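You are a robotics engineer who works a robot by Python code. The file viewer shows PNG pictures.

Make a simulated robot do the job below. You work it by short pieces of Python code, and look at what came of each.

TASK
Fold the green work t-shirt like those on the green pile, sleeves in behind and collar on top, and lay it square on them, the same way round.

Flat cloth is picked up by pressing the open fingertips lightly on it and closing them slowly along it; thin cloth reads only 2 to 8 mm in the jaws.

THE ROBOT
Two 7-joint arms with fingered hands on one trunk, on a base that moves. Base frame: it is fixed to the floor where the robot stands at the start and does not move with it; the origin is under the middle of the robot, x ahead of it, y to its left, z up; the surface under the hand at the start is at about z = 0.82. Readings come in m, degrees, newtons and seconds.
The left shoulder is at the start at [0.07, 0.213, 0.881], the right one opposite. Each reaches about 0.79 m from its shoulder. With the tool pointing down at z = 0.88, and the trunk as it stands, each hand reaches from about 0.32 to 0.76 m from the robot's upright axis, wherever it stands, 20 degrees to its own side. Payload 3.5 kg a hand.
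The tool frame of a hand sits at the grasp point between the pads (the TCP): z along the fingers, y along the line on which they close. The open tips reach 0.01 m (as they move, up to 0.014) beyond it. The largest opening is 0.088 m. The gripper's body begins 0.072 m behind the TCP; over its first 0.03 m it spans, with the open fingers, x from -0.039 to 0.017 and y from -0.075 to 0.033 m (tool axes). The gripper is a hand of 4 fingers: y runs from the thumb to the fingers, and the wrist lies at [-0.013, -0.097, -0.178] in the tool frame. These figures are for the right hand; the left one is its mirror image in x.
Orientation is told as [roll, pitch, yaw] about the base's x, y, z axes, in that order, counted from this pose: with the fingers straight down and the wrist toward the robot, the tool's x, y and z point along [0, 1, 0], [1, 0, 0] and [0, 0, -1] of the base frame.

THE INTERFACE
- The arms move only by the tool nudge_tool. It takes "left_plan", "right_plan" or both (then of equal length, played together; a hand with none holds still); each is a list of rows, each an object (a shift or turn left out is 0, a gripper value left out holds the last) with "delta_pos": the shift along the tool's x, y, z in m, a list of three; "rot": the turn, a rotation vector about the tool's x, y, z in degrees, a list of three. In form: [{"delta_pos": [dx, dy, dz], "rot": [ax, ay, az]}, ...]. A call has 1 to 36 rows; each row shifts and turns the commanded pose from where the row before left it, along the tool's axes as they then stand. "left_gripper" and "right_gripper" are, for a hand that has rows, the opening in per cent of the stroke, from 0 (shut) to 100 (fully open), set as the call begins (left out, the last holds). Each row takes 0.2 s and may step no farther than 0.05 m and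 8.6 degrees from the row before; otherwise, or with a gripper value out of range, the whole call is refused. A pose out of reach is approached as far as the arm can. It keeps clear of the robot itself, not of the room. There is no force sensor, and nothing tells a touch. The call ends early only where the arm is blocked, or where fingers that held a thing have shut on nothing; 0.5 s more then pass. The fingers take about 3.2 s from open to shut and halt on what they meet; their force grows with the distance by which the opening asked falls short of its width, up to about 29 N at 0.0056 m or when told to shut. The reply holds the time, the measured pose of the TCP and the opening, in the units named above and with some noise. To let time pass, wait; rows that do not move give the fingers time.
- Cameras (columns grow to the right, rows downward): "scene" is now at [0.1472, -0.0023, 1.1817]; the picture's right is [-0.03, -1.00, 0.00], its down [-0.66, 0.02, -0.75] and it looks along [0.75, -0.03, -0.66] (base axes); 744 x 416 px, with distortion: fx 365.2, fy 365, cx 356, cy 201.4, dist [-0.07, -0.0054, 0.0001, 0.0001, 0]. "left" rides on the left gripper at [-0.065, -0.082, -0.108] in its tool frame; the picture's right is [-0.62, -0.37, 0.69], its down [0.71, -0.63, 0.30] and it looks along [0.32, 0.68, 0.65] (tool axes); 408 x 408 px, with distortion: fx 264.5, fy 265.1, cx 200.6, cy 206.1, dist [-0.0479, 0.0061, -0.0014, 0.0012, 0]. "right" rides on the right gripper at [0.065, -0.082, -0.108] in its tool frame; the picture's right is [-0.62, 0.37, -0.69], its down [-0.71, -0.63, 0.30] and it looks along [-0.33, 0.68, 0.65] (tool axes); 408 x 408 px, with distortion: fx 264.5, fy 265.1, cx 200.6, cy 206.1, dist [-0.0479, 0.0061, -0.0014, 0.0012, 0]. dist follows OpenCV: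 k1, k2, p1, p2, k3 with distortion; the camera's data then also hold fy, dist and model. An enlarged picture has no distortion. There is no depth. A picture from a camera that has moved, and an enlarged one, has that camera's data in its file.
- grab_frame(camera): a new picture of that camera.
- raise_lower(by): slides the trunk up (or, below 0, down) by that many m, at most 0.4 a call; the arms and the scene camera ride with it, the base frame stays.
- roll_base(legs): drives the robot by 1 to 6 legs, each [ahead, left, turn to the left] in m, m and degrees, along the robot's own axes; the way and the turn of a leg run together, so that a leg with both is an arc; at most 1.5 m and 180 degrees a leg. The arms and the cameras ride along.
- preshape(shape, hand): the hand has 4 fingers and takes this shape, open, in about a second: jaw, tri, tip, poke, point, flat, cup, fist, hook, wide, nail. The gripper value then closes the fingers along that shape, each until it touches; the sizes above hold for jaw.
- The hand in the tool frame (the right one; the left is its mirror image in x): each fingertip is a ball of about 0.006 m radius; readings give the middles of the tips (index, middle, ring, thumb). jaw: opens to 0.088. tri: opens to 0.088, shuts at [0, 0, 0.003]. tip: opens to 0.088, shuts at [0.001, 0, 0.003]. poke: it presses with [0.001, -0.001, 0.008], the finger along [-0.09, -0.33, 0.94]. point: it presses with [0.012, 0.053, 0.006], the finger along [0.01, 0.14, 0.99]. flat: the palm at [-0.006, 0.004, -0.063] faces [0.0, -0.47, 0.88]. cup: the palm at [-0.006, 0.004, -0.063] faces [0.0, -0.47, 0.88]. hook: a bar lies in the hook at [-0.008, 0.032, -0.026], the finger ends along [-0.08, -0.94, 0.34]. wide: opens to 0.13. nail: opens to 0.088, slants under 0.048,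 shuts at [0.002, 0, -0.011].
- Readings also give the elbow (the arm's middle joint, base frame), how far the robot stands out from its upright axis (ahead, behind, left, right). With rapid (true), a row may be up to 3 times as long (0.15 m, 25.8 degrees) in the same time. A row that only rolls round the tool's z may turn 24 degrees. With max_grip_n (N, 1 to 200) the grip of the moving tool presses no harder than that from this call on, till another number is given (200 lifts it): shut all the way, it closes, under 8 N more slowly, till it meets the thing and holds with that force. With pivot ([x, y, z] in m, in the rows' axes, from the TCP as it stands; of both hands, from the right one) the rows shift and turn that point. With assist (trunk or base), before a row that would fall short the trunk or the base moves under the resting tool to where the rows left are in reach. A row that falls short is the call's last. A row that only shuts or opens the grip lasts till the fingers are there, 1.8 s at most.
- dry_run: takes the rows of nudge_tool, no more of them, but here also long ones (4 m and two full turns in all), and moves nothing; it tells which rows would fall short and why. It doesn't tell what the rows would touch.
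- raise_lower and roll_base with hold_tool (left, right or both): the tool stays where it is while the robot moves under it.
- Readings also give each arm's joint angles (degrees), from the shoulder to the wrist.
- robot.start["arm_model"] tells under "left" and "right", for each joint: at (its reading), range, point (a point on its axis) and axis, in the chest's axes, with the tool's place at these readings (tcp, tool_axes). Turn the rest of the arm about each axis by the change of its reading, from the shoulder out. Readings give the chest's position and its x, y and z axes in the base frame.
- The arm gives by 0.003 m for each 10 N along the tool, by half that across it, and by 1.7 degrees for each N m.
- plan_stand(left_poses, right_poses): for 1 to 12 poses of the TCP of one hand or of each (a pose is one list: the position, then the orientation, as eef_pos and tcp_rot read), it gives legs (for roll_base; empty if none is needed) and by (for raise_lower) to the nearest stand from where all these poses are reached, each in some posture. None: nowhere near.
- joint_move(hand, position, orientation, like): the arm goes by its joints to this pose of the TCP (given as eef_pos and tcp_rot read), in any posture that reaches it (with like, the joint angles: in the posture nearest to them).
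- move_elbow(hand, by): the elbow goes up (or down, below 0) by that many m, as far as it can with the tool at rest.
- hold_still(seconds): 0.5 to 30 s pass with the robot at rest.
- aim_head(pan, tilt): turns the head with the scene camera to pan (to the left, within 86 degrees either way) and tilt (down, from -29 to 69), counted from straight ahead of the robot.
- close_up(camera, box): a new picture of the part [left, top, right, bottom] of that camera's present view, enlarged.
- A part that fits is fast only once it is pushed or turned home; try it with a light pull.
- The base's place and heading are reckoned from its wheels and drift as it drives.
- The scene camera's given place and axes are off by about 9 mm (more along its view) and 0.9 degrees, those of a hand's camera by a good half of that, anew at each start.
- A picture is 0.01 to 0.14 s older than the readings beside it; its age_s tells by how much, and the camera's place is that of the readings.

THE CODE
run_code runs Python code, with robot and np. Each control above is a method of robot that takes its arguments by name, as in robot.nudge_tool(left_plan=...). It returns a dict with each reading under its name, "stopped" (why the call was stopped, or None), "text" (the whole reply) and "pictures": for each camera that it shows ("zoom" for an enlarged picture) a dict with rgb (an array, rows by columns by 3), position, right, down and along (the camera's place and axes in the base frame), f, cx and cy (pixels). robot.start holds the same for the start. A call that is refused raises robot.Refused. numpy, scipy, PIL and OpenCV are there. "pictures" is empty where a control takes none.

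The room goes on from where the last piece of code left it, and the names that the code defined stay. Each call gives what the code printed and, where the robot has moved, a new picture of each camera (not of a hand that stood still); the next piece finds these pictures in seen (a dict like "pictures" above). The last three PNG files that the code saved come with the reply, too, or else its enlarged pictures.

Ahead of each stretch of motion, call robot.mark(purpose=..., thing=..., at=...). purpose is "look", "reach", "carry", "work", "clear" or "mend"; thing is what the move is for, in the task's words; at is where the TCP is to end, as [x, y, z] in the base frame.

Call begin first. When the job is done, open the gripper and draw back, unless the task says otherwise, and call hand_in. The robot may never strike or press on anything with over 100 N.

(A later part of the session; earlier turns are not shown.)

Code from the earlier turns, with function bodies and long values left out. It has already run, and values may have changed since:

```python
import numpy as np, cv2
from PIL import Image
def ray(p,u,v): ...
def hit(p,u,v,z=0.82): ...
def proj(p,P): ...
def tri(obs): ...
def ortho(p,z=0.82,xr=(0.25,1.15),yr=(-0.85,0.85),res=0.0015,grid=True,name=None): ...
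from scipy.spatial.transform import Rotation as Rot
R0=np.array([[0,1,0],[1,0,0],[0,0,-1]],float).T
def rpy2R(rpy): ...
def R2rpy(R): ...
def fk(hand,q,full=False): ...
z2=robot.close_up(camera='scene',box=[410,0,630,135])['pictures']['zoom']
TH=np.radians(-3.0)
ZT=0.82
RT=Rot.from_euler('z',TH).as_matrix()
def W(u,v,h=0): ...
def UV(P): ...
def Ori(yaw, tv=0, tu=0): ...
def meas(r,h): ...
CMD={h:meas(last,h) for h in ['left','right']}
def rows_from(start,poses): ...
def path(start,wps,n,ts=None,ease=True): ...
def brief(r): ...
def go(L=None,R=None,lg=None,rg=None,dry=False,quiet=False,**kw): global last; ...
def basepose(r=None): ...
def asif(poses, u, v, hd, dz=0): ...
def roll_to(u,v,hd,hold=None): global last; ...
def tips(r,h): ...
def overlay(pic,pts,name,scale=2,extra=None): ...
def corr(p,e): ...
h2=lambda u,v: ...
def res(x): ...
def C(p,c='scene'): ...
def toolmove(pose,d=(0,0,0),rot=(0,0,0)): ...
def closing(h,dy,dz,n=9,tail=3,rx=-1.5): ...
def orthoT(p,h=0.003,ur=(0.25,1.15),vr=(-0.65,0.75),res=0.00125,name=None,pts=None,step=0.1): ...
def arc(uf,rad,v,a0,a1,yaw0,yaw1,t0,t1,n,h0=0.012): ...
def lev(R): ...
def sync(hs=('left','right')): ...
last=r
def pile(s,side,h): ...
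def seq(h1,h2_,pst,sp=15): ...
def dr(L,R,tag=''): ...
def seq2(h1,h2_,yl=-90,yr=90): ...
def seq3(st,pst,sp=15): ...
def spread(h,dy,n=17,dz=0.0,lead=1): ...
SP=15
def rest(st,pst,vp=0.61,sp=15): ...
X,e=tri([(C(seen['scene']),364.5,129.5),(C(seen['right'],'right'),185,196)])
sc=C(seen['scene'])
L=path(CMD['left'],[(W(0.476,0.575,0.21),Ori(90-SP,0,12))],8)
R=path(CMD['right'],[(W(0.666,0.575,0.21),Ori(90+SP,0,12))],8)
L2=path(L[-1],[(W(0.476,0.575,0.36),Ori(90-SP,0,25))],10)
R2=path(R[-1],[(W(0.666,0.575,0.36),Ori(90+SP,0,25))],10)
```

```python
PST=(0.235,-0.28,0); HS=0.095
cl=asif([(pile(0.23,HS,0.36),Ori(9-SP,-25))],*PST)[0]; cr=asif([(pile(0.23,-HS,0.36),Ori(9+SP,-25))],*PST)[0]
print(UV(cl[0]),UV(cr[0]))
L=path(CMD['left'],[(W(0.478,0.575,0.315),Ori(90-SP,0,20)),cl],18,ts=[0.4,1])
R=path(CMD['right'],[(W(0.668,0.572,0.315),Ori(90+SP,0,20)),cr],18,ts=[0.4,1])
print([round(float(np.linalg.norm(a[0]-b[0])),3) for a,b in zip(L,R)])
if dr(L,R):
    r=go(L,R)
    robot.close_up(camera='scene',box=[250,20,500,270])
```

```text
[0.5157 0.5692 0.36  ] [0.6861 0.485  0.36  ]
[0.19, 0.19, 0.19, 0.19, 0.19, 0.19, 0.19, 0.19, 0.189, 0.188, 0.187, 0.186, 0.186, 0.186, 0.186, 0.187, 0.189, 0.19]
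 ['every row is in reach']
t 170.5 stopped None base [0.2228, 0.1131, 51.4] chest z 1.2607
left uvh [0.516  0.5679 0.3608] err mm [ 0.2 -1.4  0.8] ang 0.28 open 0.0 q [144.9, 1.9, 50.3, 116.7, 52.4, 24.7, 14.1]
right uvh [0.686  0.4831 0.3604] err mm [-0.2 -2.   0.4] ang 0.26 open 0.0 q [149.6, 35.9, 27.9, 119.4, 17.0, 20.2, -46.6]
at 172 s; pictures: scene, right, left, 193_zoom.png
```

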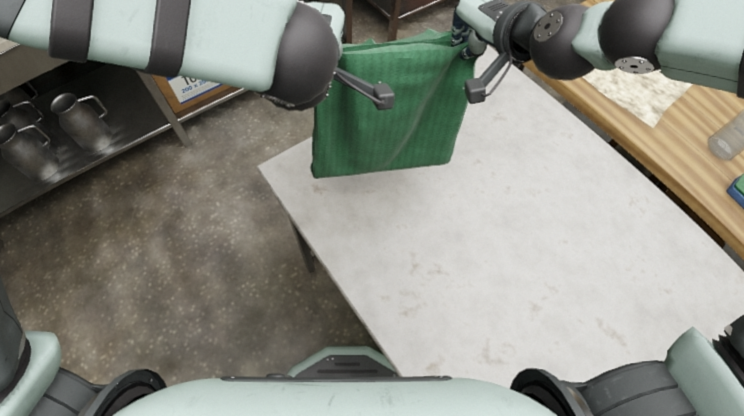

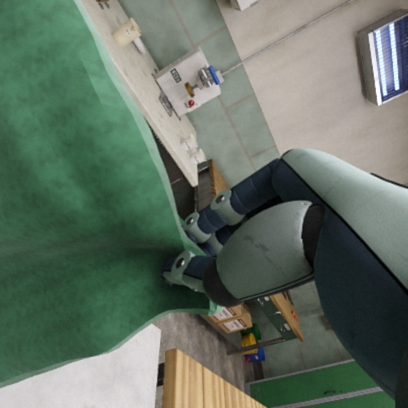

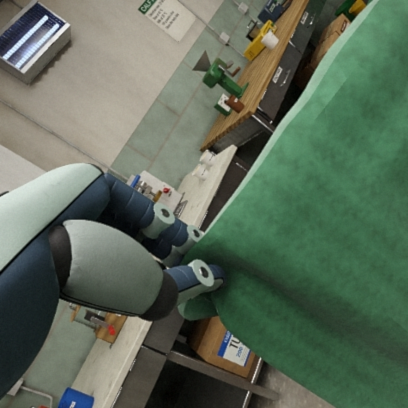

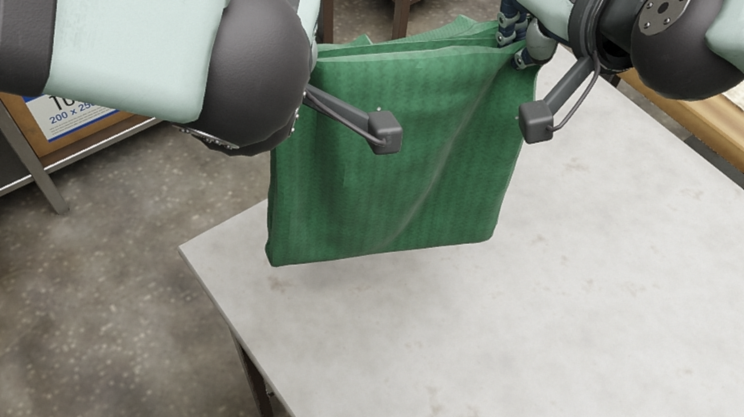

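```python
def plane_hit(p,uv):
    a=meas(last,'left')[0]; b=meas(last,'right')[0]; n=np.cross(a-b,[0,0,1]); n/=np.linalg.norm(n)
    o,d=ray(p,*uv); X=o+d*((a-o)@n)/(d@n); e=(a-b)/np.linalg.norm(a-b)
    return X,(X-(a+b)/2)@e
sc=C(seen['scene']); hs=[]
for uv in [(314,178),(380,171),(450,162)]:
    X,s=plane_hit(sc,uv); print(UV(X),s); hs.append(UV(X)[2])
def roll_path(u,v,hd,n=3):
    global last
    b0,Rb0=basepose(); h0=last['robot x, y, heading'][2]; h1=hd+np.degrees(TH); b1=W(u,v)*[1,1,0]; legs=[]
    for i in range(n):
        hi=h0+(h1-h0)*i/n; a=np.radians((h1-h0)/n); k=1 if abs(a)<1e-4 else (a/2)/np.sin(a/2)
        d=Rot.from_euler('z',-np.radians(hi)-a/2).as_matrix()@((b1-b0)/n)*k
        legs.append([float(d[0]),float(d[1]),float(np.degrees(a))])
    r=robot.roll_base(legs=legs); last=r; sync(); brief(r)
    if r['stopped']: print(r['text'])
if min(hs)>0.055:
    roll_path(0.235,-0.275,0,n=2)
    print(UV(basepose()[0]))
    P5=robot.grab_frame(camera='scene')['pictures']['scene']
    orthoT(C(P5),h=0.035,name='o.png',ur=(0.35,1.15),vr=(-0.7,0.05),res=0.001,step=0.05)
```

```text
[0.4708 0.5904 0.0505] 0.14482479374267465
[0.5992 0.5264 0.0424] 0.0013321656388096915
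[0.7421 0.4551 0.0407] -0.15837744676482765
at 172 s; pictures: none, as the robot has not moved
```

```python
roll_path(0.232,-0.275,0,n=2)
print(UV(basepose()[0]))
P11=robot.grab_frame(camera='scene')['pictures']['scene']
orthoT(C(P11),h=0.035,name='o.png',ur=(0.35,1.15),vr=(-0.7,0.05),res=0.001,step=0.05);
```

```text
t 175.8 stopped None base [0.2144, -0.2883, -3.6] chest z 1.2605
left uvh [ 0.7632 -0.2653  0.3611] err mm [0.  0.  0.4] ang 0.0 open 0.0 q [145.0, 1.7, 50.4, 116.6, 52.6, 24.5, 14.1]
right uvh [ 0.7918 -0.4529  0.3603] err mm [0.  0.  0.4] ang 0.0 open 0.0 q [149.5, 36.1, 27.9, 119.3, 16.9, 19.8, -46.6]
[ 0.2292 -0.2767 -0.82  ]
at 177 s; pictures: scene, right, left, o.png
```

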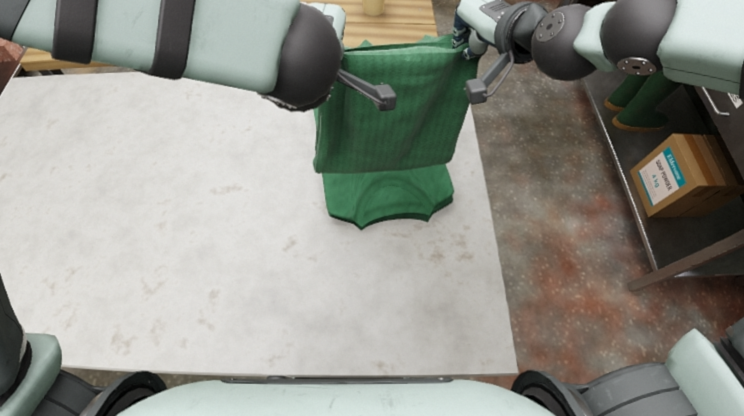

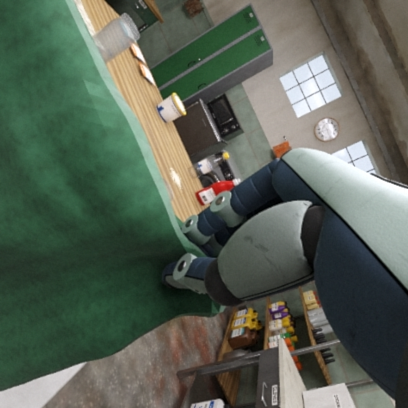

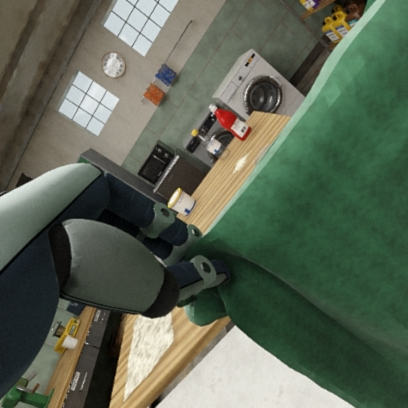

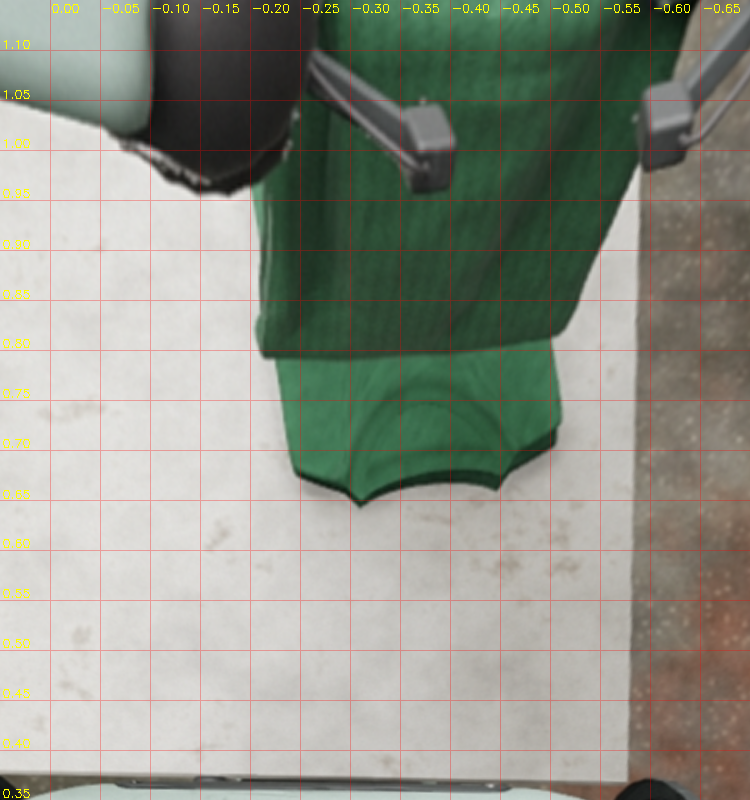

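```python
zq=robot.close_up(camera='scene',box=[290,130,490,250])['pictures']['zoom']
kw=dict(h=0.03,ur=(0.6,0.85),vr=(-0.56,-0.18),res=0.0005,step=0.05)
Image.fromarray(np.vstack([orthoT(C(zq),**kw),orthoT(C(z2),**kw)])).save('o.png')
```

```text
at 177 s; pictures: o.png
```

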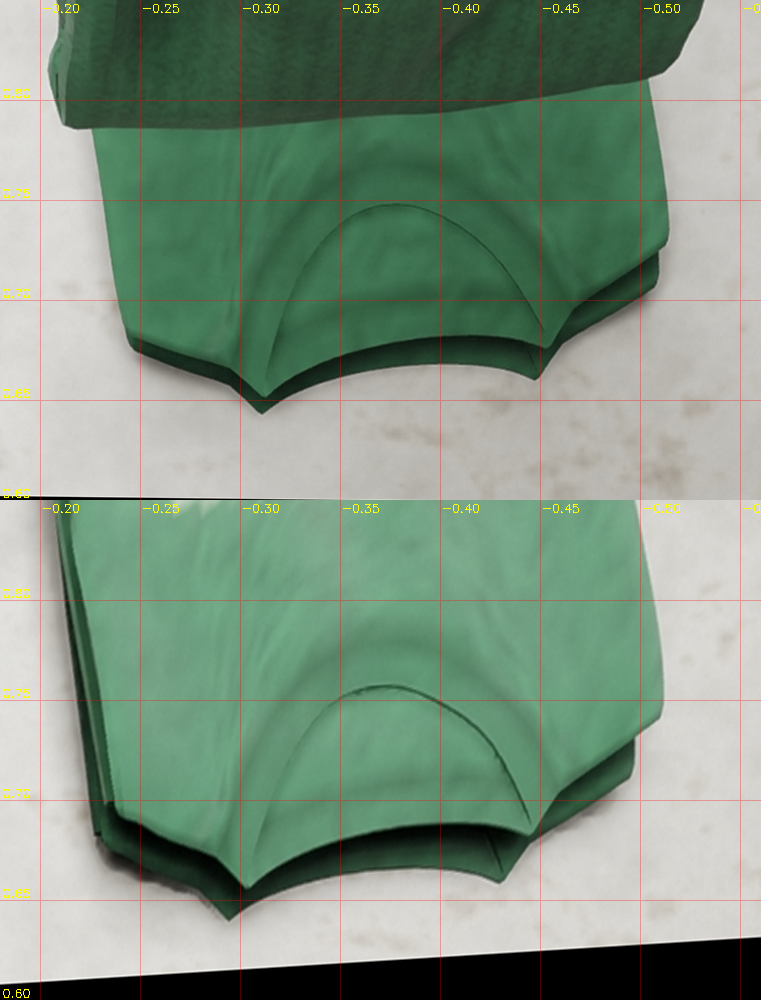

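```python
PA=np.radians(8.8); PF=np.array([1.003,-0.328]); pa=np.array([np.cos(PA),np.sin(PA)]); pl=np.array([-np.sin(PA),np.cos(PA)])
def PO(side,tv,sp=SP): return RT@Rot.from_euler('z',PA).as_matrix()@Rot.from_euler('y',tv,degrees=True).as_matrix()@Rot.from_euler('z',-side*sp,degrees=True).as_matrix()@R0
L=path(CMD['left'],[(pile(0.0,HS,0.338),PO(1,-35))],18)
R=path(CMD['right'],[(pile(0.0,-HS,0.338),PO(-1,-35))],18)
def lay(side,start):
    return path(start,[(pile(0.012,side*HS,0.312),PO(side,-35)),(pile(0.10,side*HS,0.228),PO(side,-33)),(pile(0.18,side*HS,0.145),PO(side,-30)),(pile(0.225,side*HS,0.085),PO(side,-25))],18,ts=[0.14,0.5,0.8,1])
if dr(L+lay(1,L[-1]),R+lay(-1,R[-1])):
    r=go(L,R)
    zq=robot.close_up(camera='scene',box=[250,20,510,250])['pictures']['zoom']
```

```text
['every row is in reach']
t 181.3 stopped None base [0.2144, -0.2882, -3.6] chest z 1.2605
left uvh [ 0.989  -0.2323  0.3379] err mm [ 0.6  1.8 -0.1] ang 0.14 open 0.0 q [118.5, -5.7, 30.8, 62.2, 27.4, 19.0, -18.0]
right uvh [ 1.0187 -0.4199  0.3385] err mm [1.2 2.  0.5] ang 0.36 open 0.0 q [111.6, 14.8, 33.5, 54.5, -3.1, 2.6, -49.7]
at 182 s; pictures: scene, right, left, 201_zoom.png
```

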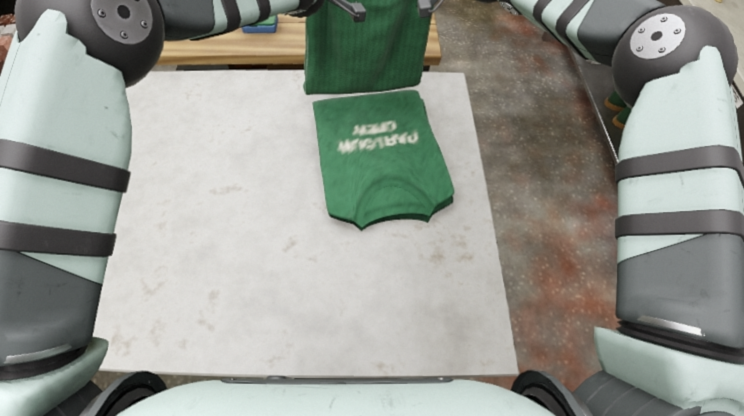

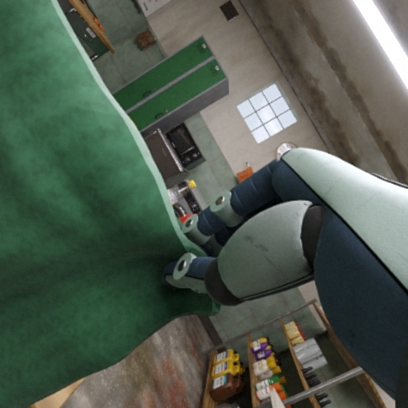

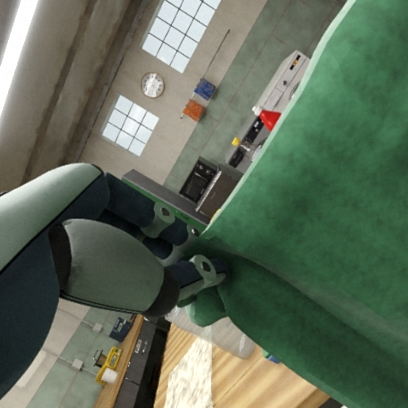

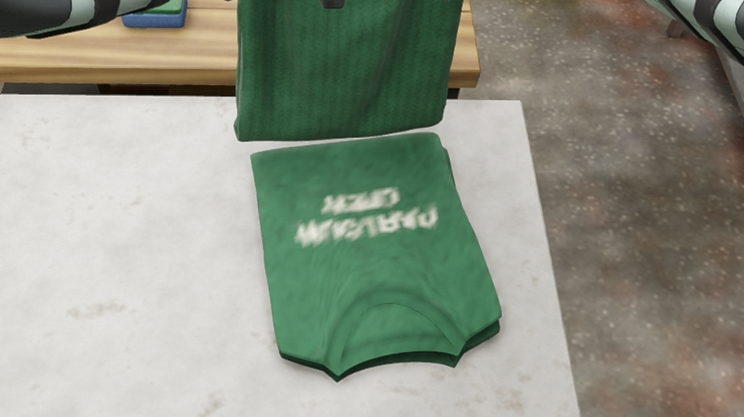

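```python
P12=robot.grab_frame(camera='scene')['pictures']['scene']
zq=robot.close_up(camera='scene',box=[285,60,445,150])['pictures']['zoom']
Image.fromarray(zq['rgb']).save('z.png')
def sp_(X): q=UV(X); d=q[:2]-PF; return np.array([-d@pa,d@pl,q[2]])
sc=C(P12)
for n,uv in dict(farL=(313,100.5),farR=(417,90.5),shL=(329,215),shR=(454,193)).items(): print(n,sp_(hit(sc,*uv,ZT+(0.035 if 'far' in n else 0.028))))
d=(meas(last,'left')[0]+meas(last,'right')[0])/2-(W(0.7632,-0.2653,0.3611)+W(0.7918,-0.4529,0.3603))/2
c11=C(P11); c11['position']=c11['position']+d
for a,b in [((315,171),(305,93)),((451,161),(421,83))]:
    X,e=tri([(c11,*a),(sc,*b)]); print(sp_(X),e, 'plane',sp_(plane_hit(sc,b)[0]))
```

```text
farL [-0.007  0.129  0.035]
farR [-0.0001 -0.1338  0.035 ]
shL [0.3056 0.1321 0.028 ]
shR [ 0.2973 -0.1416  0.028 ]
[0.0228 0.1452 0.0937] [0.00038956552961937795, 0.0003895655296193099] plane [-0.0007  0.1457  0.0699]
[ 0.0574 -0.1135  0.1186] [0.0009828699207178936, 0.000982869920718085] plane [-0.0016 -0.1407  0.0583]
at 185 s; pictures: z.png
```

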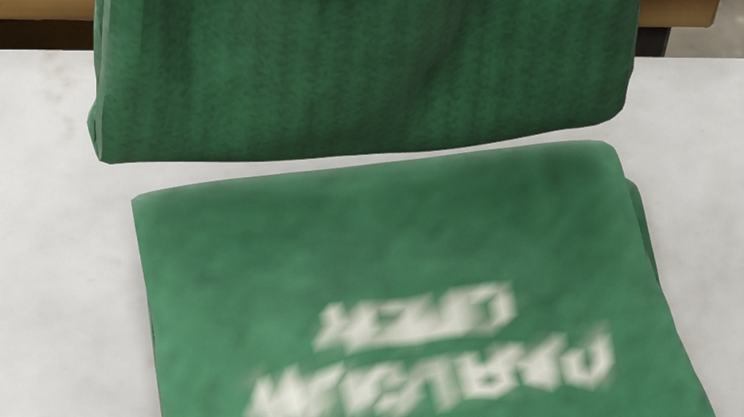

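```python
OFF=-0.007
def lay1(side,start):
    return path(start,[(pile(0.004,OFF+side*HS,0.306),PO(side,-35)),(pile(0.035,OFF+side*HS,0.278),PO(side,-35)),(pile(0.12,OFF+side*HS,0.198),PO(side,-33))],14,ts=[0.28,0.5,1])
L=lay1(1,CMD['left']); R=lay1(-1,CMD['right'])
if dr(L,R):
    r=go(L,R)
    zq=robot.close_up(camera='scene',box=[250,20,510,250])['pictures']['zoom']
```

```text
['every row is in reach']
t 188.2 stopped None base [0.2144, -0.2882, -3.6] chest z 1.2604
left uvh [ 0.8713 -0.258   0.198 ] err mm [0.4 1.4 0. ] ang 0.31 open 0.0 q [111.0, -7.1, 36.4, 87.6, 42.8, 46.4, -0.4]
right uvh [ 0.9006 -0.4455  0.1987] err mm [0.7 1.6 0.7] ang 0.27 open 0.0 q [109.4, 28.0, 25.8, 88.8, -18.5, 28.3, -64.0]
at 189 s; pictures: scene, right, left, 207_zoom.png
```

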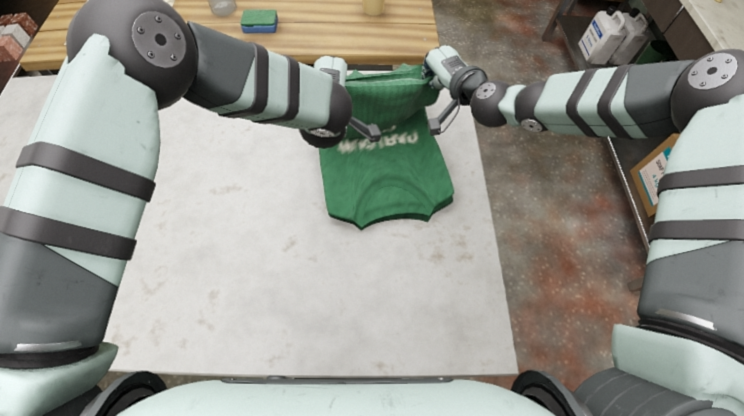

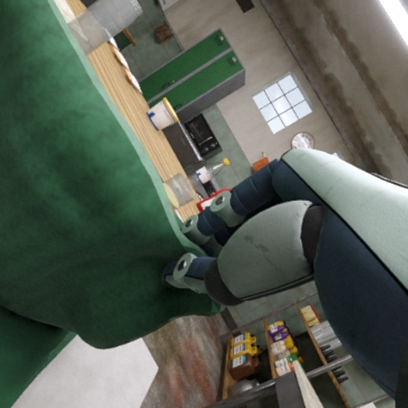

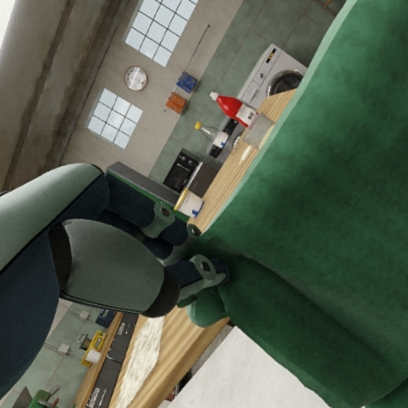

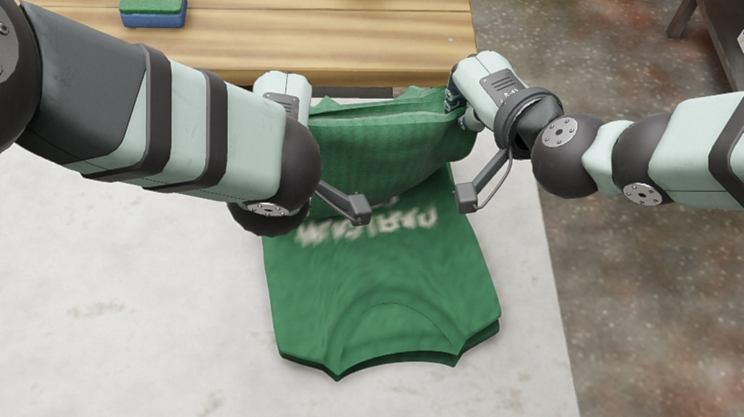

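```python
def lay2(side,start):
    return path(start,[(pile(0.185,OFF+side*HS,0.138),PO(side,-32)),(pile(0.232,OFF+side*HS,0.078),PO(side,-30))],11,ts=[0.52,1])
L=lay2(1,CMD['left']); R=lay2(-1,CMD['right'])
if dr(L,R):
    r=go(L,R)
    zq=robot.close_up(camera='scene',box=[260,60,500,240])['pictures']['zoom']
    Image.fromarray(zq['rgb']).save('z.png')
    def pts_pile(): return [UV(pile(s,l,0)) for s,l in [(-0.005,0.129),(0,-0.134),(0.3,0.132),(0.297,-0.142),(0.35,0.07),(0.35,-0.075)]]
    orthoT(C(zq),h=0.055,name='o.png',ur=(0.6,1.1),vr=(-0.6,-0.1),res=0.0007,step=0.05,pts=pts_pile())
```

```text
['every row is in reach']
t 191.7 stopped None base [0.2145, -0.2882, -3.6] chest z 1.2606
left uvh [ 0.7607 -0.2756  0.0784] err mm [0.4 0.9 0.4] ang 0.28 open 0.0 q [89.7, -11.0, 42.2, 90.4, 67.0, 64.9, 19.1]
right uvh [ 0.7905 -0.4628  0.0789] err mm [1.2 1.5 0.9] ang 0.32 open 0.0 q [94.4, 31.4, 16.8, 98.5, -43.7, 40.2, -83.6]
at 193 s; pictures: scene, right, left, z.png, o.png
```

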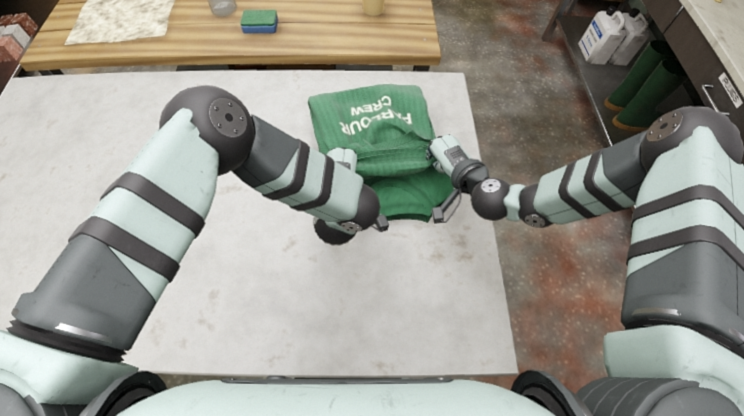

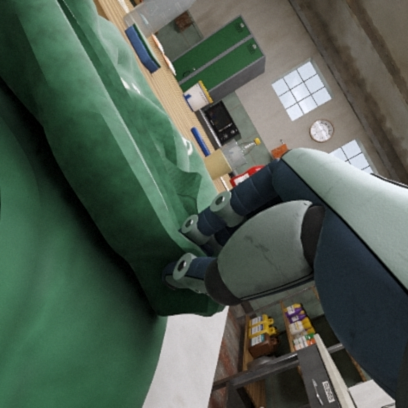

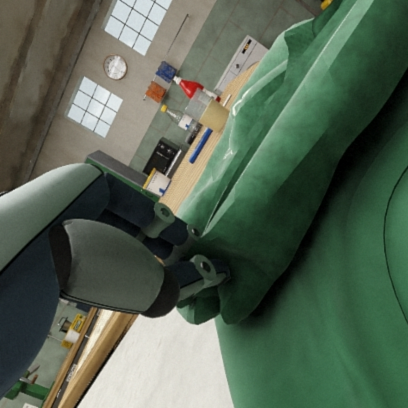

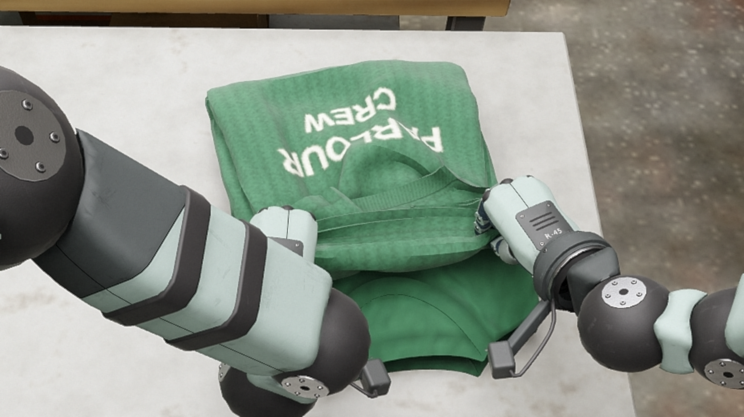

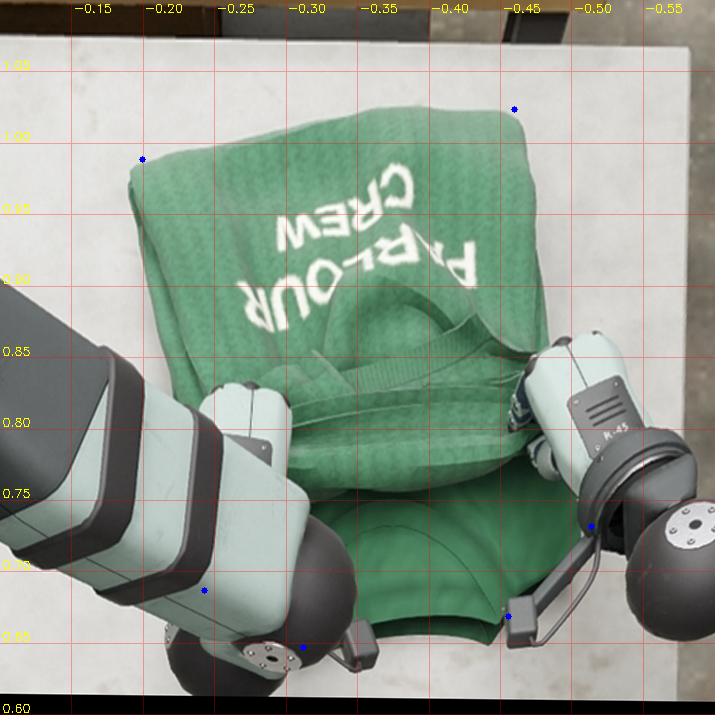

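```python
L=path(CMD['left'],[(pile(0.246,OFF+HS,0.066),PO(1,-33))],4)
R=path(CMD['right'],[(pile(0.246,OFF-HS,0.066),PO(-1,-33))],4)
L2=path(L[-1],[(pile(0.249,OFF+HS,0.067),PO(1,-33)),(pile(0.255,OFF+HS,0.115),PO(1,-20)),(pile(0.22,OFF+HS,0.15),PO(1,0))],15,ts=[0.38,0.7,1],ease=False)
R2=path(R[-1],[(pile(0.249,OFF-HS,0.067),PO(-1,-33)),(pile(0.255,OFF-HS,0.115),PO(-1,-20)),(pile(0.22,OFF-HS,0.15),PO(-1,0))],15,ts=[0.38,0.7,1],ease=False)
if dr(L+L2,R+R2):
    go(L,R,quiet=True)
    robot.mark(purpose="clear",thing="folded green work t-shirt on the green pile",at=list(pile(0.22,0,0.15)))
    r=go(L2,R2,lg=38,rg=38)
    zq=robot.close_up(camera='scene',box=[260,60,500,240])['pictures']['zoom']
    Image.fromarray(zq['rgb']).save('z.png')
    orthoT(C(zq),h=0.055,name='o.png',ur=(0.6,1.1),vr=(-0.6,-0.1),res=0.0007,step=0.05,pts=pts_pile())
```

```text
['every row is in reach']
t 202.7 stopped None base [0.2144, -0.2882, -3.6] chest z 1.2597
left uvh [ 0.7734 -0.2723  0.1501] err mm [1.4 2.3 0.1] ang 0.32 open 0.0343 q [101.8, 9.1, 63.3, 92.5, 56.1, 25.7, -13.7]
right uvh [ 0.803  -0.4612  0.15  ] err mm [ 1.9  1.2 -0. ] ang 0.28 open 0.0342 q [119.7, 24.3, 21.8, 96.4, 6.9, 4.8, -44.1]
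at 203 s; pictures: scene, right, left, z.png, o.png
```

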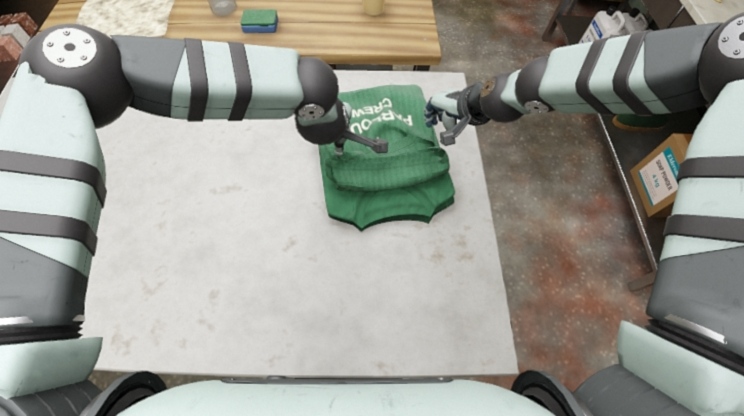

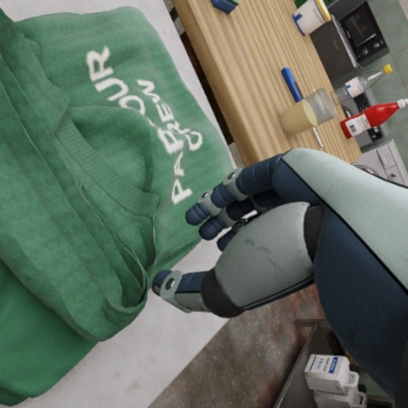

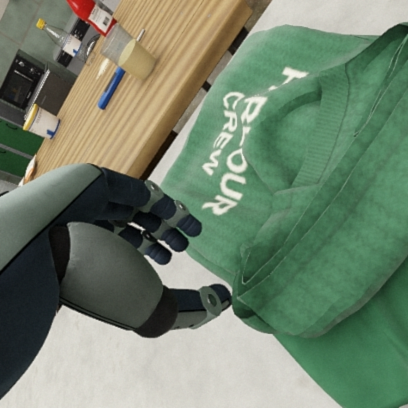

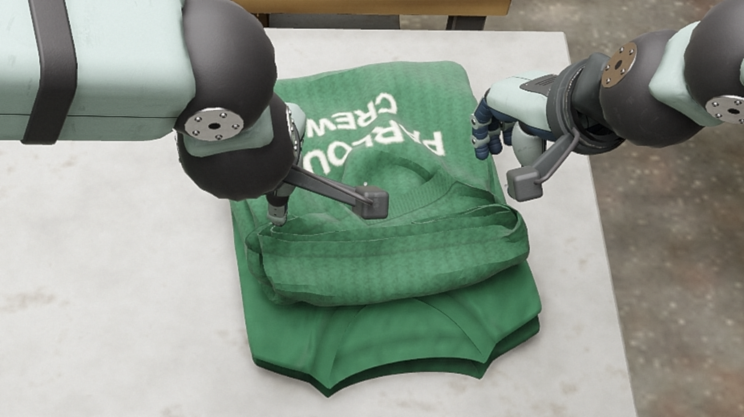

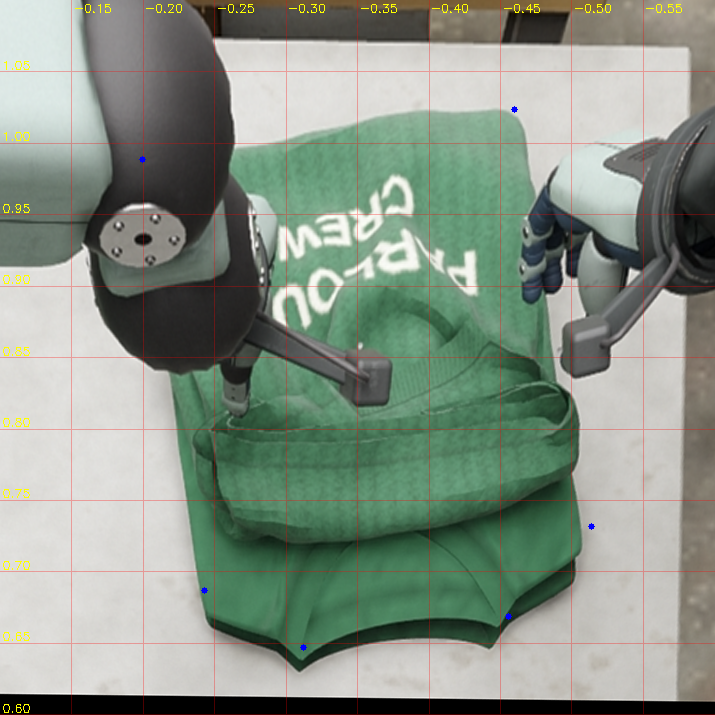

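```python
za=robot.close_up(camera='scene',box=[305,100,475,210])['pictures']['zoom']
zr=robot.close_up(camera='right',box=[0,60,260,360])['pictures']['zoom']
zl=robot.close_up(camera='left',box=[170,20,408,350])['pictures']['zoom']
print(last['time'],{h:sp_(meas(last,h)[0]) for h in CMD})
```

```text
202.7 {'left': array([0.2184, 0.0902, 0.1501]), 'right': array([ 0.218, -0.101,  0.15 ])}
at 203 s; pictures: 218_zoom.png, 219_zoom.png, 220_zoom.png
```

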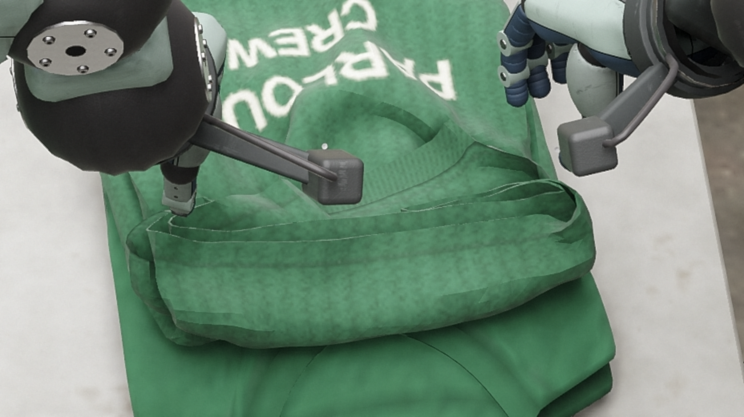

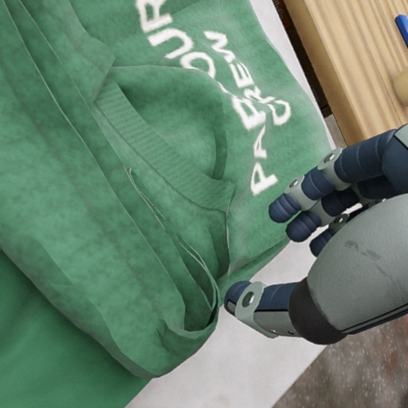

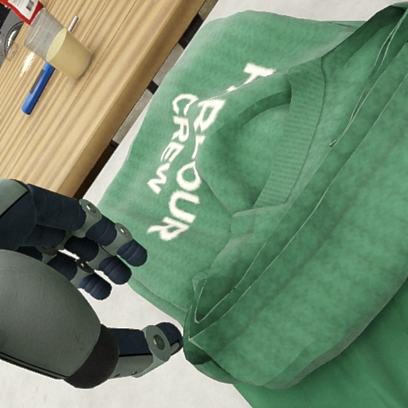

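```python
A=C(za);Rr=C(zr,'right');Ll=C(zl,'left')
F=dict(tipR=[(A,463,124),(Rr,236,184),(Ll,288,69)],
 seamR=[(A,475,141),(Rr,226,211),(Ll,321,57)],
 tipL=[(A,280,185),(Rr,112,66),(Ll,233,214)],
 Ptop=[(A,455,97),(Rr,252,195)],
 flapend=[(A,401,211),(Rr,129,168),(Ll,331,146)],
 hemR=[(A,576,200),(Rr,220,300)],
 hemL=[(A,168,217),(Ll,196,312)],
 hemL2=[(A,148,228),(Ll,187,340)],
 cowl=[(A,305,85),(Rr,205,72),(Ll,197,160)],
 crestR=[(A,594,262),(Rr,160,376)],
 crestL=[(A,190,345),(Ll,272,388)])
for n,o in F.items():
    X,e=tri(o); print(n,sp_(X),np.round(e,4))
```

```text
tipR [ 0.1627 -0.0731  0.0849] [0.0054 0.0055 0.0041]
seamR [ 0.1751 -0.0832  0.0793] [0.0001 0.0037 0.0036]
tipL [0.1758 0.0316 0.0635] [0.0008 0.0011 0.0003]
Ptop [ 0.1271 -0.0862  0.0614] [0.0007 0.0007]
flapend [ 0.2099 -0.0321  0.0691] [0.0005 0.0034 0.0036]
hemR [ 0.1999 -0.1379  0.0516] [0.0074 0.0074]
hemL [0.204  0.1001 0.082 ] [0.0022 0.0022]
hemL2 [0.2177 0.1126 0.0946] [0.0019 0.0019]
cowl [0.1223 0.0076 0.0786] [0.0031 0.0023 0.005 ]
crestR [ 0.2489 -0.1418  0.0489] [0.0011 0.0011]
crestL [0.2671 0.1026 0.0627] [0.0064 0.0064]
at 203 s; pictures: none, as the robot has not moved
```

```python
robot.mark(purpose="work",thing="green work t-shirt: turn the collar end out flat on the pile",at=list(pile(0.25,0,0.055)))
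sync()
sL=(0.155,0.070); sR=(0.150,-0.096)
L=path(CMD['left'],[(pile(sL[0]-0.003,sL[1],0.10),PO(1,8)),(pile(*sL,0.049),PO(1,8))],10,ts=[0.55,1])
R=path(CMD['right'],[(pile(sR[0]-0.003,sR[1],0.10),PO(-1,8)),(pile(*sR,0.050),PO(-1,8))],10,ts=[0.55,1])
L2=[toolmove(L[-1],(0,-0.038*i/4,0)) for i in range(1,5)]; R2=[toolmove(R[-1],(0,-0.038*i/4,0)) for i in range(1,5)]
if dr(L+L2,R+R2):
    r=go(L,R,lg=16,rg=16); print(r['left_fingertips'],r['right_fingertips'])
    zq=robot.close_up(camera='scene',box=[260,60,500,240])['pictures']['zoom']
```

```text
['every row is in reach']
t 205.1 stopped None base [0.2144, -0.2882, -3.6] chest z 1.2598
left uvh [ 0.8386 -0.2825  0.0496] err mm [-0.5  0.1  0.6] ang 0.22 open 0.0133 q [86.3, -3.4, 55.3, 51.5, 41.9, 6.4, -32.2]
right uvh [ 0.8704 -0.4451  0.0511] err mm [1.  0.7 1.1] ang 0.43 open 0.0116 q [94.0, 10.9, 24.0, 54.9, 5.3, -15.8, -40.9]
[[-0.0048, 0.0133, 0.0029], [0.0092, 0.013, 0.0035], [0.0233, 0.0129, 0.0], [0.0003, -0.0133, 0.0024]] [[0.0057, 0.0072, 0.001], [-0.0083, 0.0087, 0.0027], [-0.0227, 0.0076, 0.0], [0.0003, -0.0005, -0.001]]
at 206 s; pictures: scene, right, left, 223_zoom.png
```

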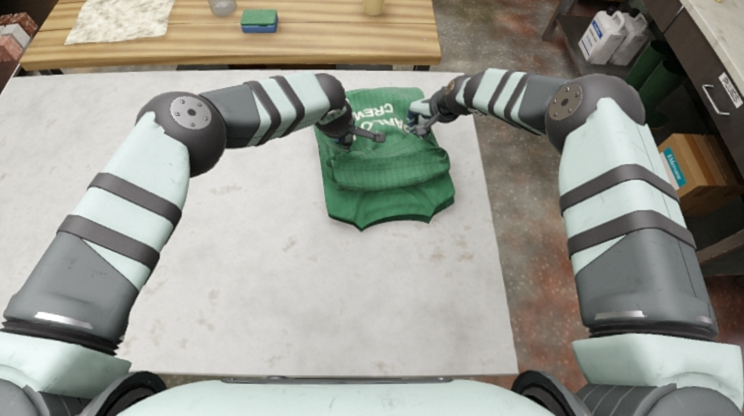

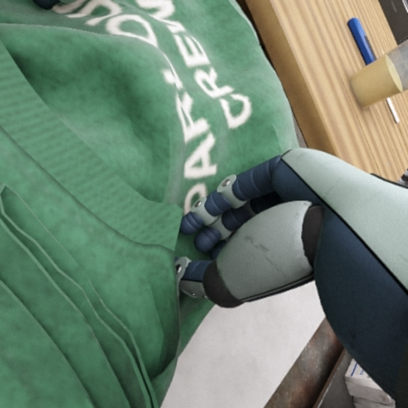

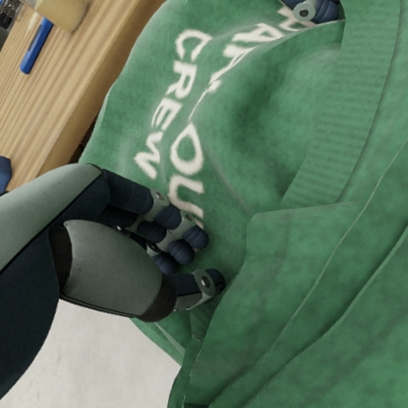

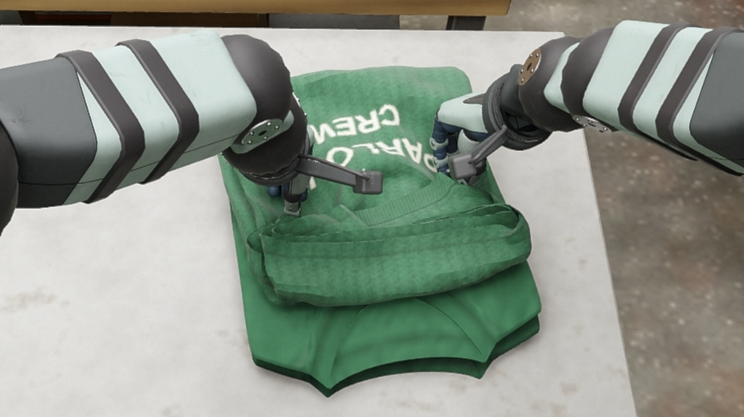

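```python
dn=lambda h,d:[(CMD[h][0]-np.array([0,0,d*i/2]),CMD[h][1]) for i in (1,2)]
r=go(dn('left',0.005),dn('right',0.005))
eL=meas(r,'left')[0][2]-CMD['left'][0][2]; eR=meas(r,'right')[0][2]-CMD['right'][0][2]
print(eL,eR,r['left_fingertips'],r['right_fingertips'])
if eL<0.005 and eR<0.005:
    L=spread('left',-0.037,n=15); R=spread('right',-0.040,n=15)
    r=go(L,R,lg=100,rg=100); print(r['left_fingertips'],r['right_fingertips'])
    zq=robot.close_up(camera='scene',box=[260,60,500,240])['pictures']['zoom']
```

```text
t 207.6 stopped stopped in row 2 (right hand): the held thing left the tool; the commanded pose is now the measured one base [0.2144, -0.2882, -3.6] chest z 1.2598
left uvh [ 0.839  -0.2824  0.0473] err mm [-0.1  0.2  3.3] ang 0.22 open 0.0129 q [85.8, -3.7, 55.1, 50.8, 41.6, 6.2, -32.4]
right uvh [ 0.8699 -0.4455  0.0493] err mm [0.5 0.3 4.3] ang 0.43 open 0.0111 q [93.7, 10.9, 24.0, 54.5, 5.2, -15.9, -40.9]
time: 207.6
left_eef_pos: [0.8231, -0.3259, 0.8673]
left_tcp_rot: [-1.9, 7.6, -9.3]
left_opening: 0.0129
left_shape: jaw
left_fingertips: [[-0.0048, 0.0133, 0.0029], [0.0092, 0.013, 0.0035], [0.0233, 0.0129, 0.0], [0.0003, -0.0133, 0.0024]]
left_joint angles: [85.8, -3.7, 55.1, 50.8, 41.6, 6.2, -32.4]
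left_elbow: [0.5838, -0.1388, 1.2219]
right_eef_pos: [0.8454, -0.4904, 0.8693]
right_tcp_rot: [2.1, 7.3, 21.0]
right_opening: 0.0111
right_shape: jaw
right_fingertips: [[0.0045, 0.0129, 0.0042], [-0.0098, 0.0123, 0.004], [-0.0235, 0.013, -0.0001], [-0.0002, -0.0141, 0.0024]]
right_joint angles: [93.7, 10.9, 24.0, 54.5, 5.2, -15.9, -40.9]
right_elbow: [0.558, -0.5649, 1.2519]
left joints allow a turn about the tool's z of: [60.0, -20.0]
right joints allow a turn about the tool's z of: [60.0, -30.0]
trunk travel left (down, up): [-0.823, 0.017]
robot x, y, heading: [0.2144, -0.2882, -3.6]
stands out: [0.7, 0.26, 0.27, 0.32]
chest position: [0.2173, -0.2861, 1.2598]
chest axes: [[0.9978, -0.0655, -0.0039], [0.0656, 0.9978, 0.0006], [0.0038, -0.0009, 1.0]]
head pan, tilt: [-0.1, 62.0]
stopped in row 2 (right hand): the held thing left the tool; the commanded pose is now the measured one
0.0032999999999999696 0.0042999999999999705 [[-0.0048, 0.0133, 0.0029], [0.0092, 0.013, 0.0035], [0.0233, 0.0129, 0.0], [0.0003, -0.0133, 0.0024]] [[0.0045, 0.0129, 0.0042], [-0.0098, 0.0123, 0.004], [-0.0235, 0.013, -0.0001], [-0.0002, -0.0141, 0.0024]]
t 217.0 stopped None base [0.2144, -0.2882, -3.6] chest z 1.2597
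left uvh [ 0.8033 -0.278   0.0521] err mm [0.6 0.4 3.1] ang 0.18 open 0.0819 q [89.2, 1.8, 56.4, 67.1, 43.6, 14.1, -26.2]
right uvh [ 0.8319 -0.4612  0.0548] err mm [-1.3  0.8  4.4] ang 0.43 open 0.087 q [100.5, 16.3, 22.1, 71.2, 4.2, -7.3, -42.2]
[[-0.0054, 0.0501, 0.0029], [0.0094, 0.0498, 0.0033], [0.0238, 0.0506, -0.0002], [0.0003, -0.05, 0.0008]] [[0.0048, 0.0476, 0.0028], [-0.0094, 0.0501, 0.0038], [-0.0236, 0.0506, 0.0002], [-0.0003, -0.0498, 0.0015]]
at 218 s; pictures: scene, right, left, 227_zoom.png
```

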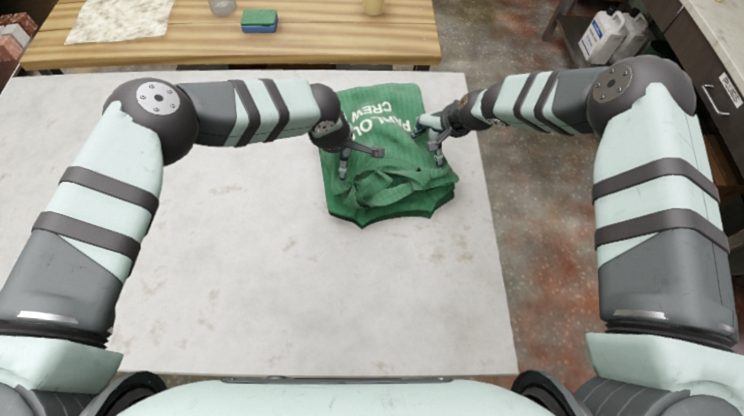

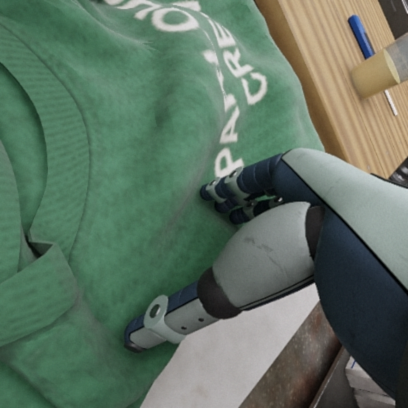

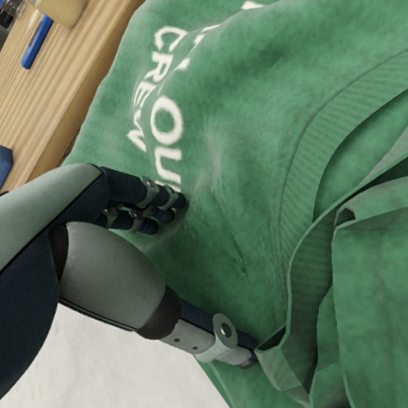

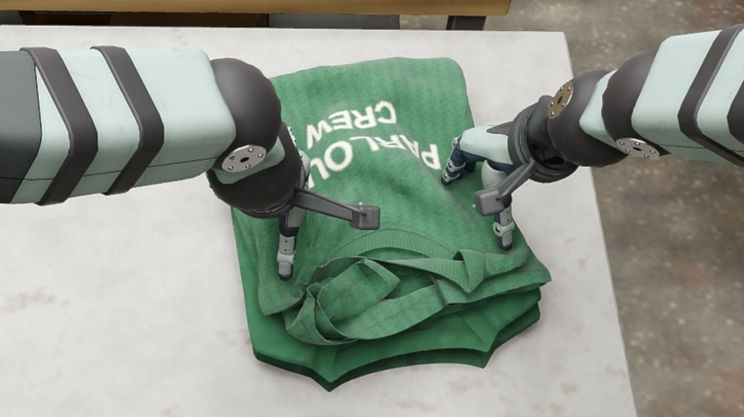

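```python
sync()
za=robot.close_up(camera='scene',box=[320,150,470,240])['pictures']['zoom']
zl=robot.close_up(camera='left',box=[170,100,408,408])['pictures']['zoom']
zr=robot.close_up(camera='right',box=[0,130,240,408])['pictures']['zoom']
print({h:[sp_(x) for x in tips(last,h)] for h in CMD})
```

```text
{'left': [array([0.1436, 0.0618, 0.0427]), array([0.1402, 0.0762, 0.0419]), array([0.1352, 0.0899, 0.0447]), array([0.2376, 0.0931, 0.058 ])], 'right': [array([ 0.1455, -0.0884,  0.0462]), array([ 0.1396, -0.1015,  0.0443]), array([ 0.135 , -0.1151,  0.0473]), array([ 0.2373, -0.1187,  0.0596])]}
at 222 s; pictures: 229_zoom.png, 230_zoom.png, 231_zoom.png
```

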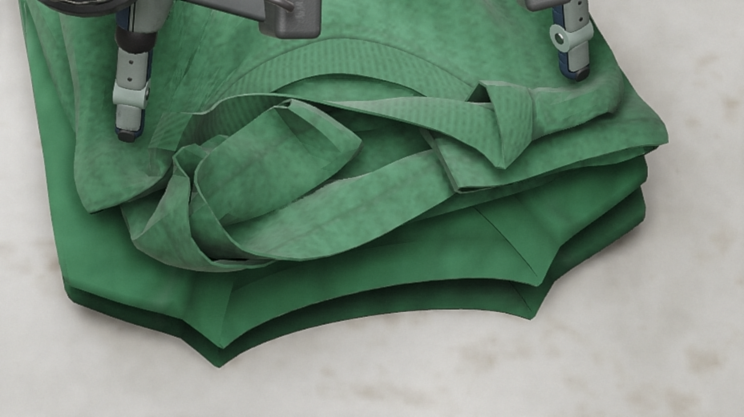

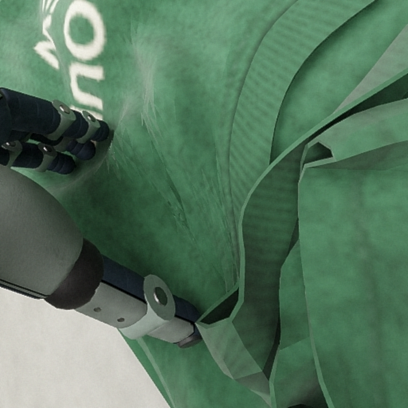

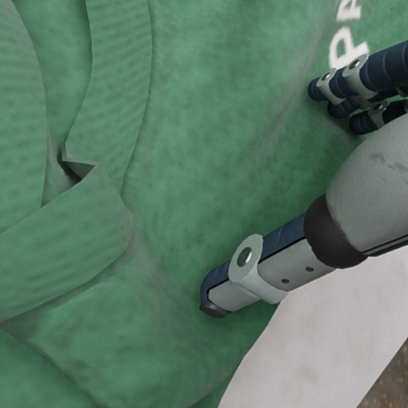

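```python
A=C(za);Rr=C(zr,'right');Ll=C(zl,'left')
F=dict(tipL=[(A,152,149),(Ll,196,323)],flap=[(A,292,99),(Ll,305,150)],flap2=[(A,274,107),(Ll,302,166)],twist=[(A,481,83),(Rr,62,160)],seamR=[(A,532,90),(Rr,131,215)])
for n,o in F.items():
    X,e=tri(o); print(n,sp_(X),np.round(e,4))
for n,uv,h in [('shL',(90,212),0.045),('shR',(625,105),0.05),('hemR',(668,143),0.04),('tipR',(505,168),0.06),('neck',(335,75),0.055),('curl',(225,271),0.045),('rib',(245,94),0.075),('pile tipL',(223,347),0.018),('pile tipR',(540,288),0.018),('pile shL',(65,285),0.025),('pile shR',(647,182),0.025)]:
    print(n,sp_(hit(A,*uv,ZT+h)))
```

```text
tipL [0.2483 0.0858 0.0596] [0.0041 0.0041]
flap [0.2494 0.0235 0.0819] [0.003 0.003]
flap2 [0.2486 0.0289 0.0752] [0.0008 0.0008]
twist [ 0.2555 -0.064   0.0829] [0.0006 0.0006]
seamR [ 0.2494 -0.0884  0.0641] [0.0053 0.0053]
shL [0.2722 0.1158 0.045 ]
shR [ 0.2589 -0.1389  0.05  ]
hemR [ 0.2767 -0.1571  0.04  ]
tipR [ 0.2882 -0.0713  0.06  ]
neck [ 0.224  -0.0071  0.055 ]
curl [0.3115 0.0608 0.045 ]
rib [0.2399 0.0397 0.075 ]
pile tipL [0.336  0.0653 0.018 ]
pile tipR [ 0.3306 -0.0847  0.018 ]
pile shL [0.2969 0.1317 0.025 ]
pile shR [ 0.2879 -0.1474  0.025 ]
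at 222 s; pictures: none, as the robot has not moved
```

```python
robot.mark(purpose="work",thing="green work t-shirt: turn the left collar tip and hem corner out flat",at=list(pile(0.30,0.06,0.05)))
s0=CMD['left']
L=path(s0,[(s0[0]+[0,0,0.042],s0[1]),(pile(0.208,0.048,0.10),PO(1,5,22)),(pile(0.208,0.045,0.085),PO(1,5,22)),(pile(0.212,0.045,0.048),PO(1,5,22))],18,ts=[0.2,0.6,0.76,1],ease=False)
L2=[toolmove(L[-1],(0,-0.037*i/4,0)) for i in range(1,5)]
L3=[(L2[-1][0]-0.05*RT@np.array([pa[0],pa[1],0]),L2[-1][1])]
t=robot.dry_run(left_plan=rows_from(CMD['left'],L+L2+L3))['text']; print(t)
if 'every row' in t:
    r=go(L,None,lg=17); print(r['left_fingertips'])
    if not r['stopped']:
        r=go(spread('left',-0.037,n=15),None,lg=100)
    za=robot.close_up(camera='scene',box=[290,120,480,245])['pictures']['zoom']
```

```text
every row is in reach
left fingertips at the last pose, as now bent (base frame): [[0.73, -0.37, 0.866], [0.733, -0.357, 0.865], [0.739, -0.342, 0.867], [0.635, -0.337, 0.874]]
t 227.1 stopped None base [0.2144, -0.2882, -3.6] chest z 1.2642
left uvh [ 0.7867 -0.3162  0.0489] err mm [ 0.1 -0.2  0.9] ang 0.33 open 0.0156 q [87.8, -1.1, 56.2, 68.9, 40.2, 18.2, -29.7]
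right uvh [ 0.832  -0.4615  0.055 ] err mm [ 0.1 -0.3  0.6] ang 0.0 open 0.0869 q [99.7, 16.2, 22.2, 70.4, 3.9, -7.3, -42.3]
[[-0.0054, 0.0135, 0.003], [0.0085, 0.0125, 0.0032], [0.0231, 0.0139, 0.001], [0.0, -0.014, 0.0024]]
t 235.6 stopped None base [0.2144, -0.2882, -3.6] chest z 1.2641
left uvh [ 0.751  -0.3076  0.0516] err mm [ 0.3 -0.1  0.6] ang 0.32 open 0.0823 q [89.8, 2.3, 56.4, 81.1, 42.4, 24.5, -24.2]
right uvh [ 0.832  -0.4614  0.0548] err mm [ 0.1 -0.2  0.4] ang 0.0 open 0.0869 q [99.7, 16.2, 22.1, 70.4, 3.9, -7.3, -42.3]
at 237 s; pictures: scene, left, 235_zoom.png
```

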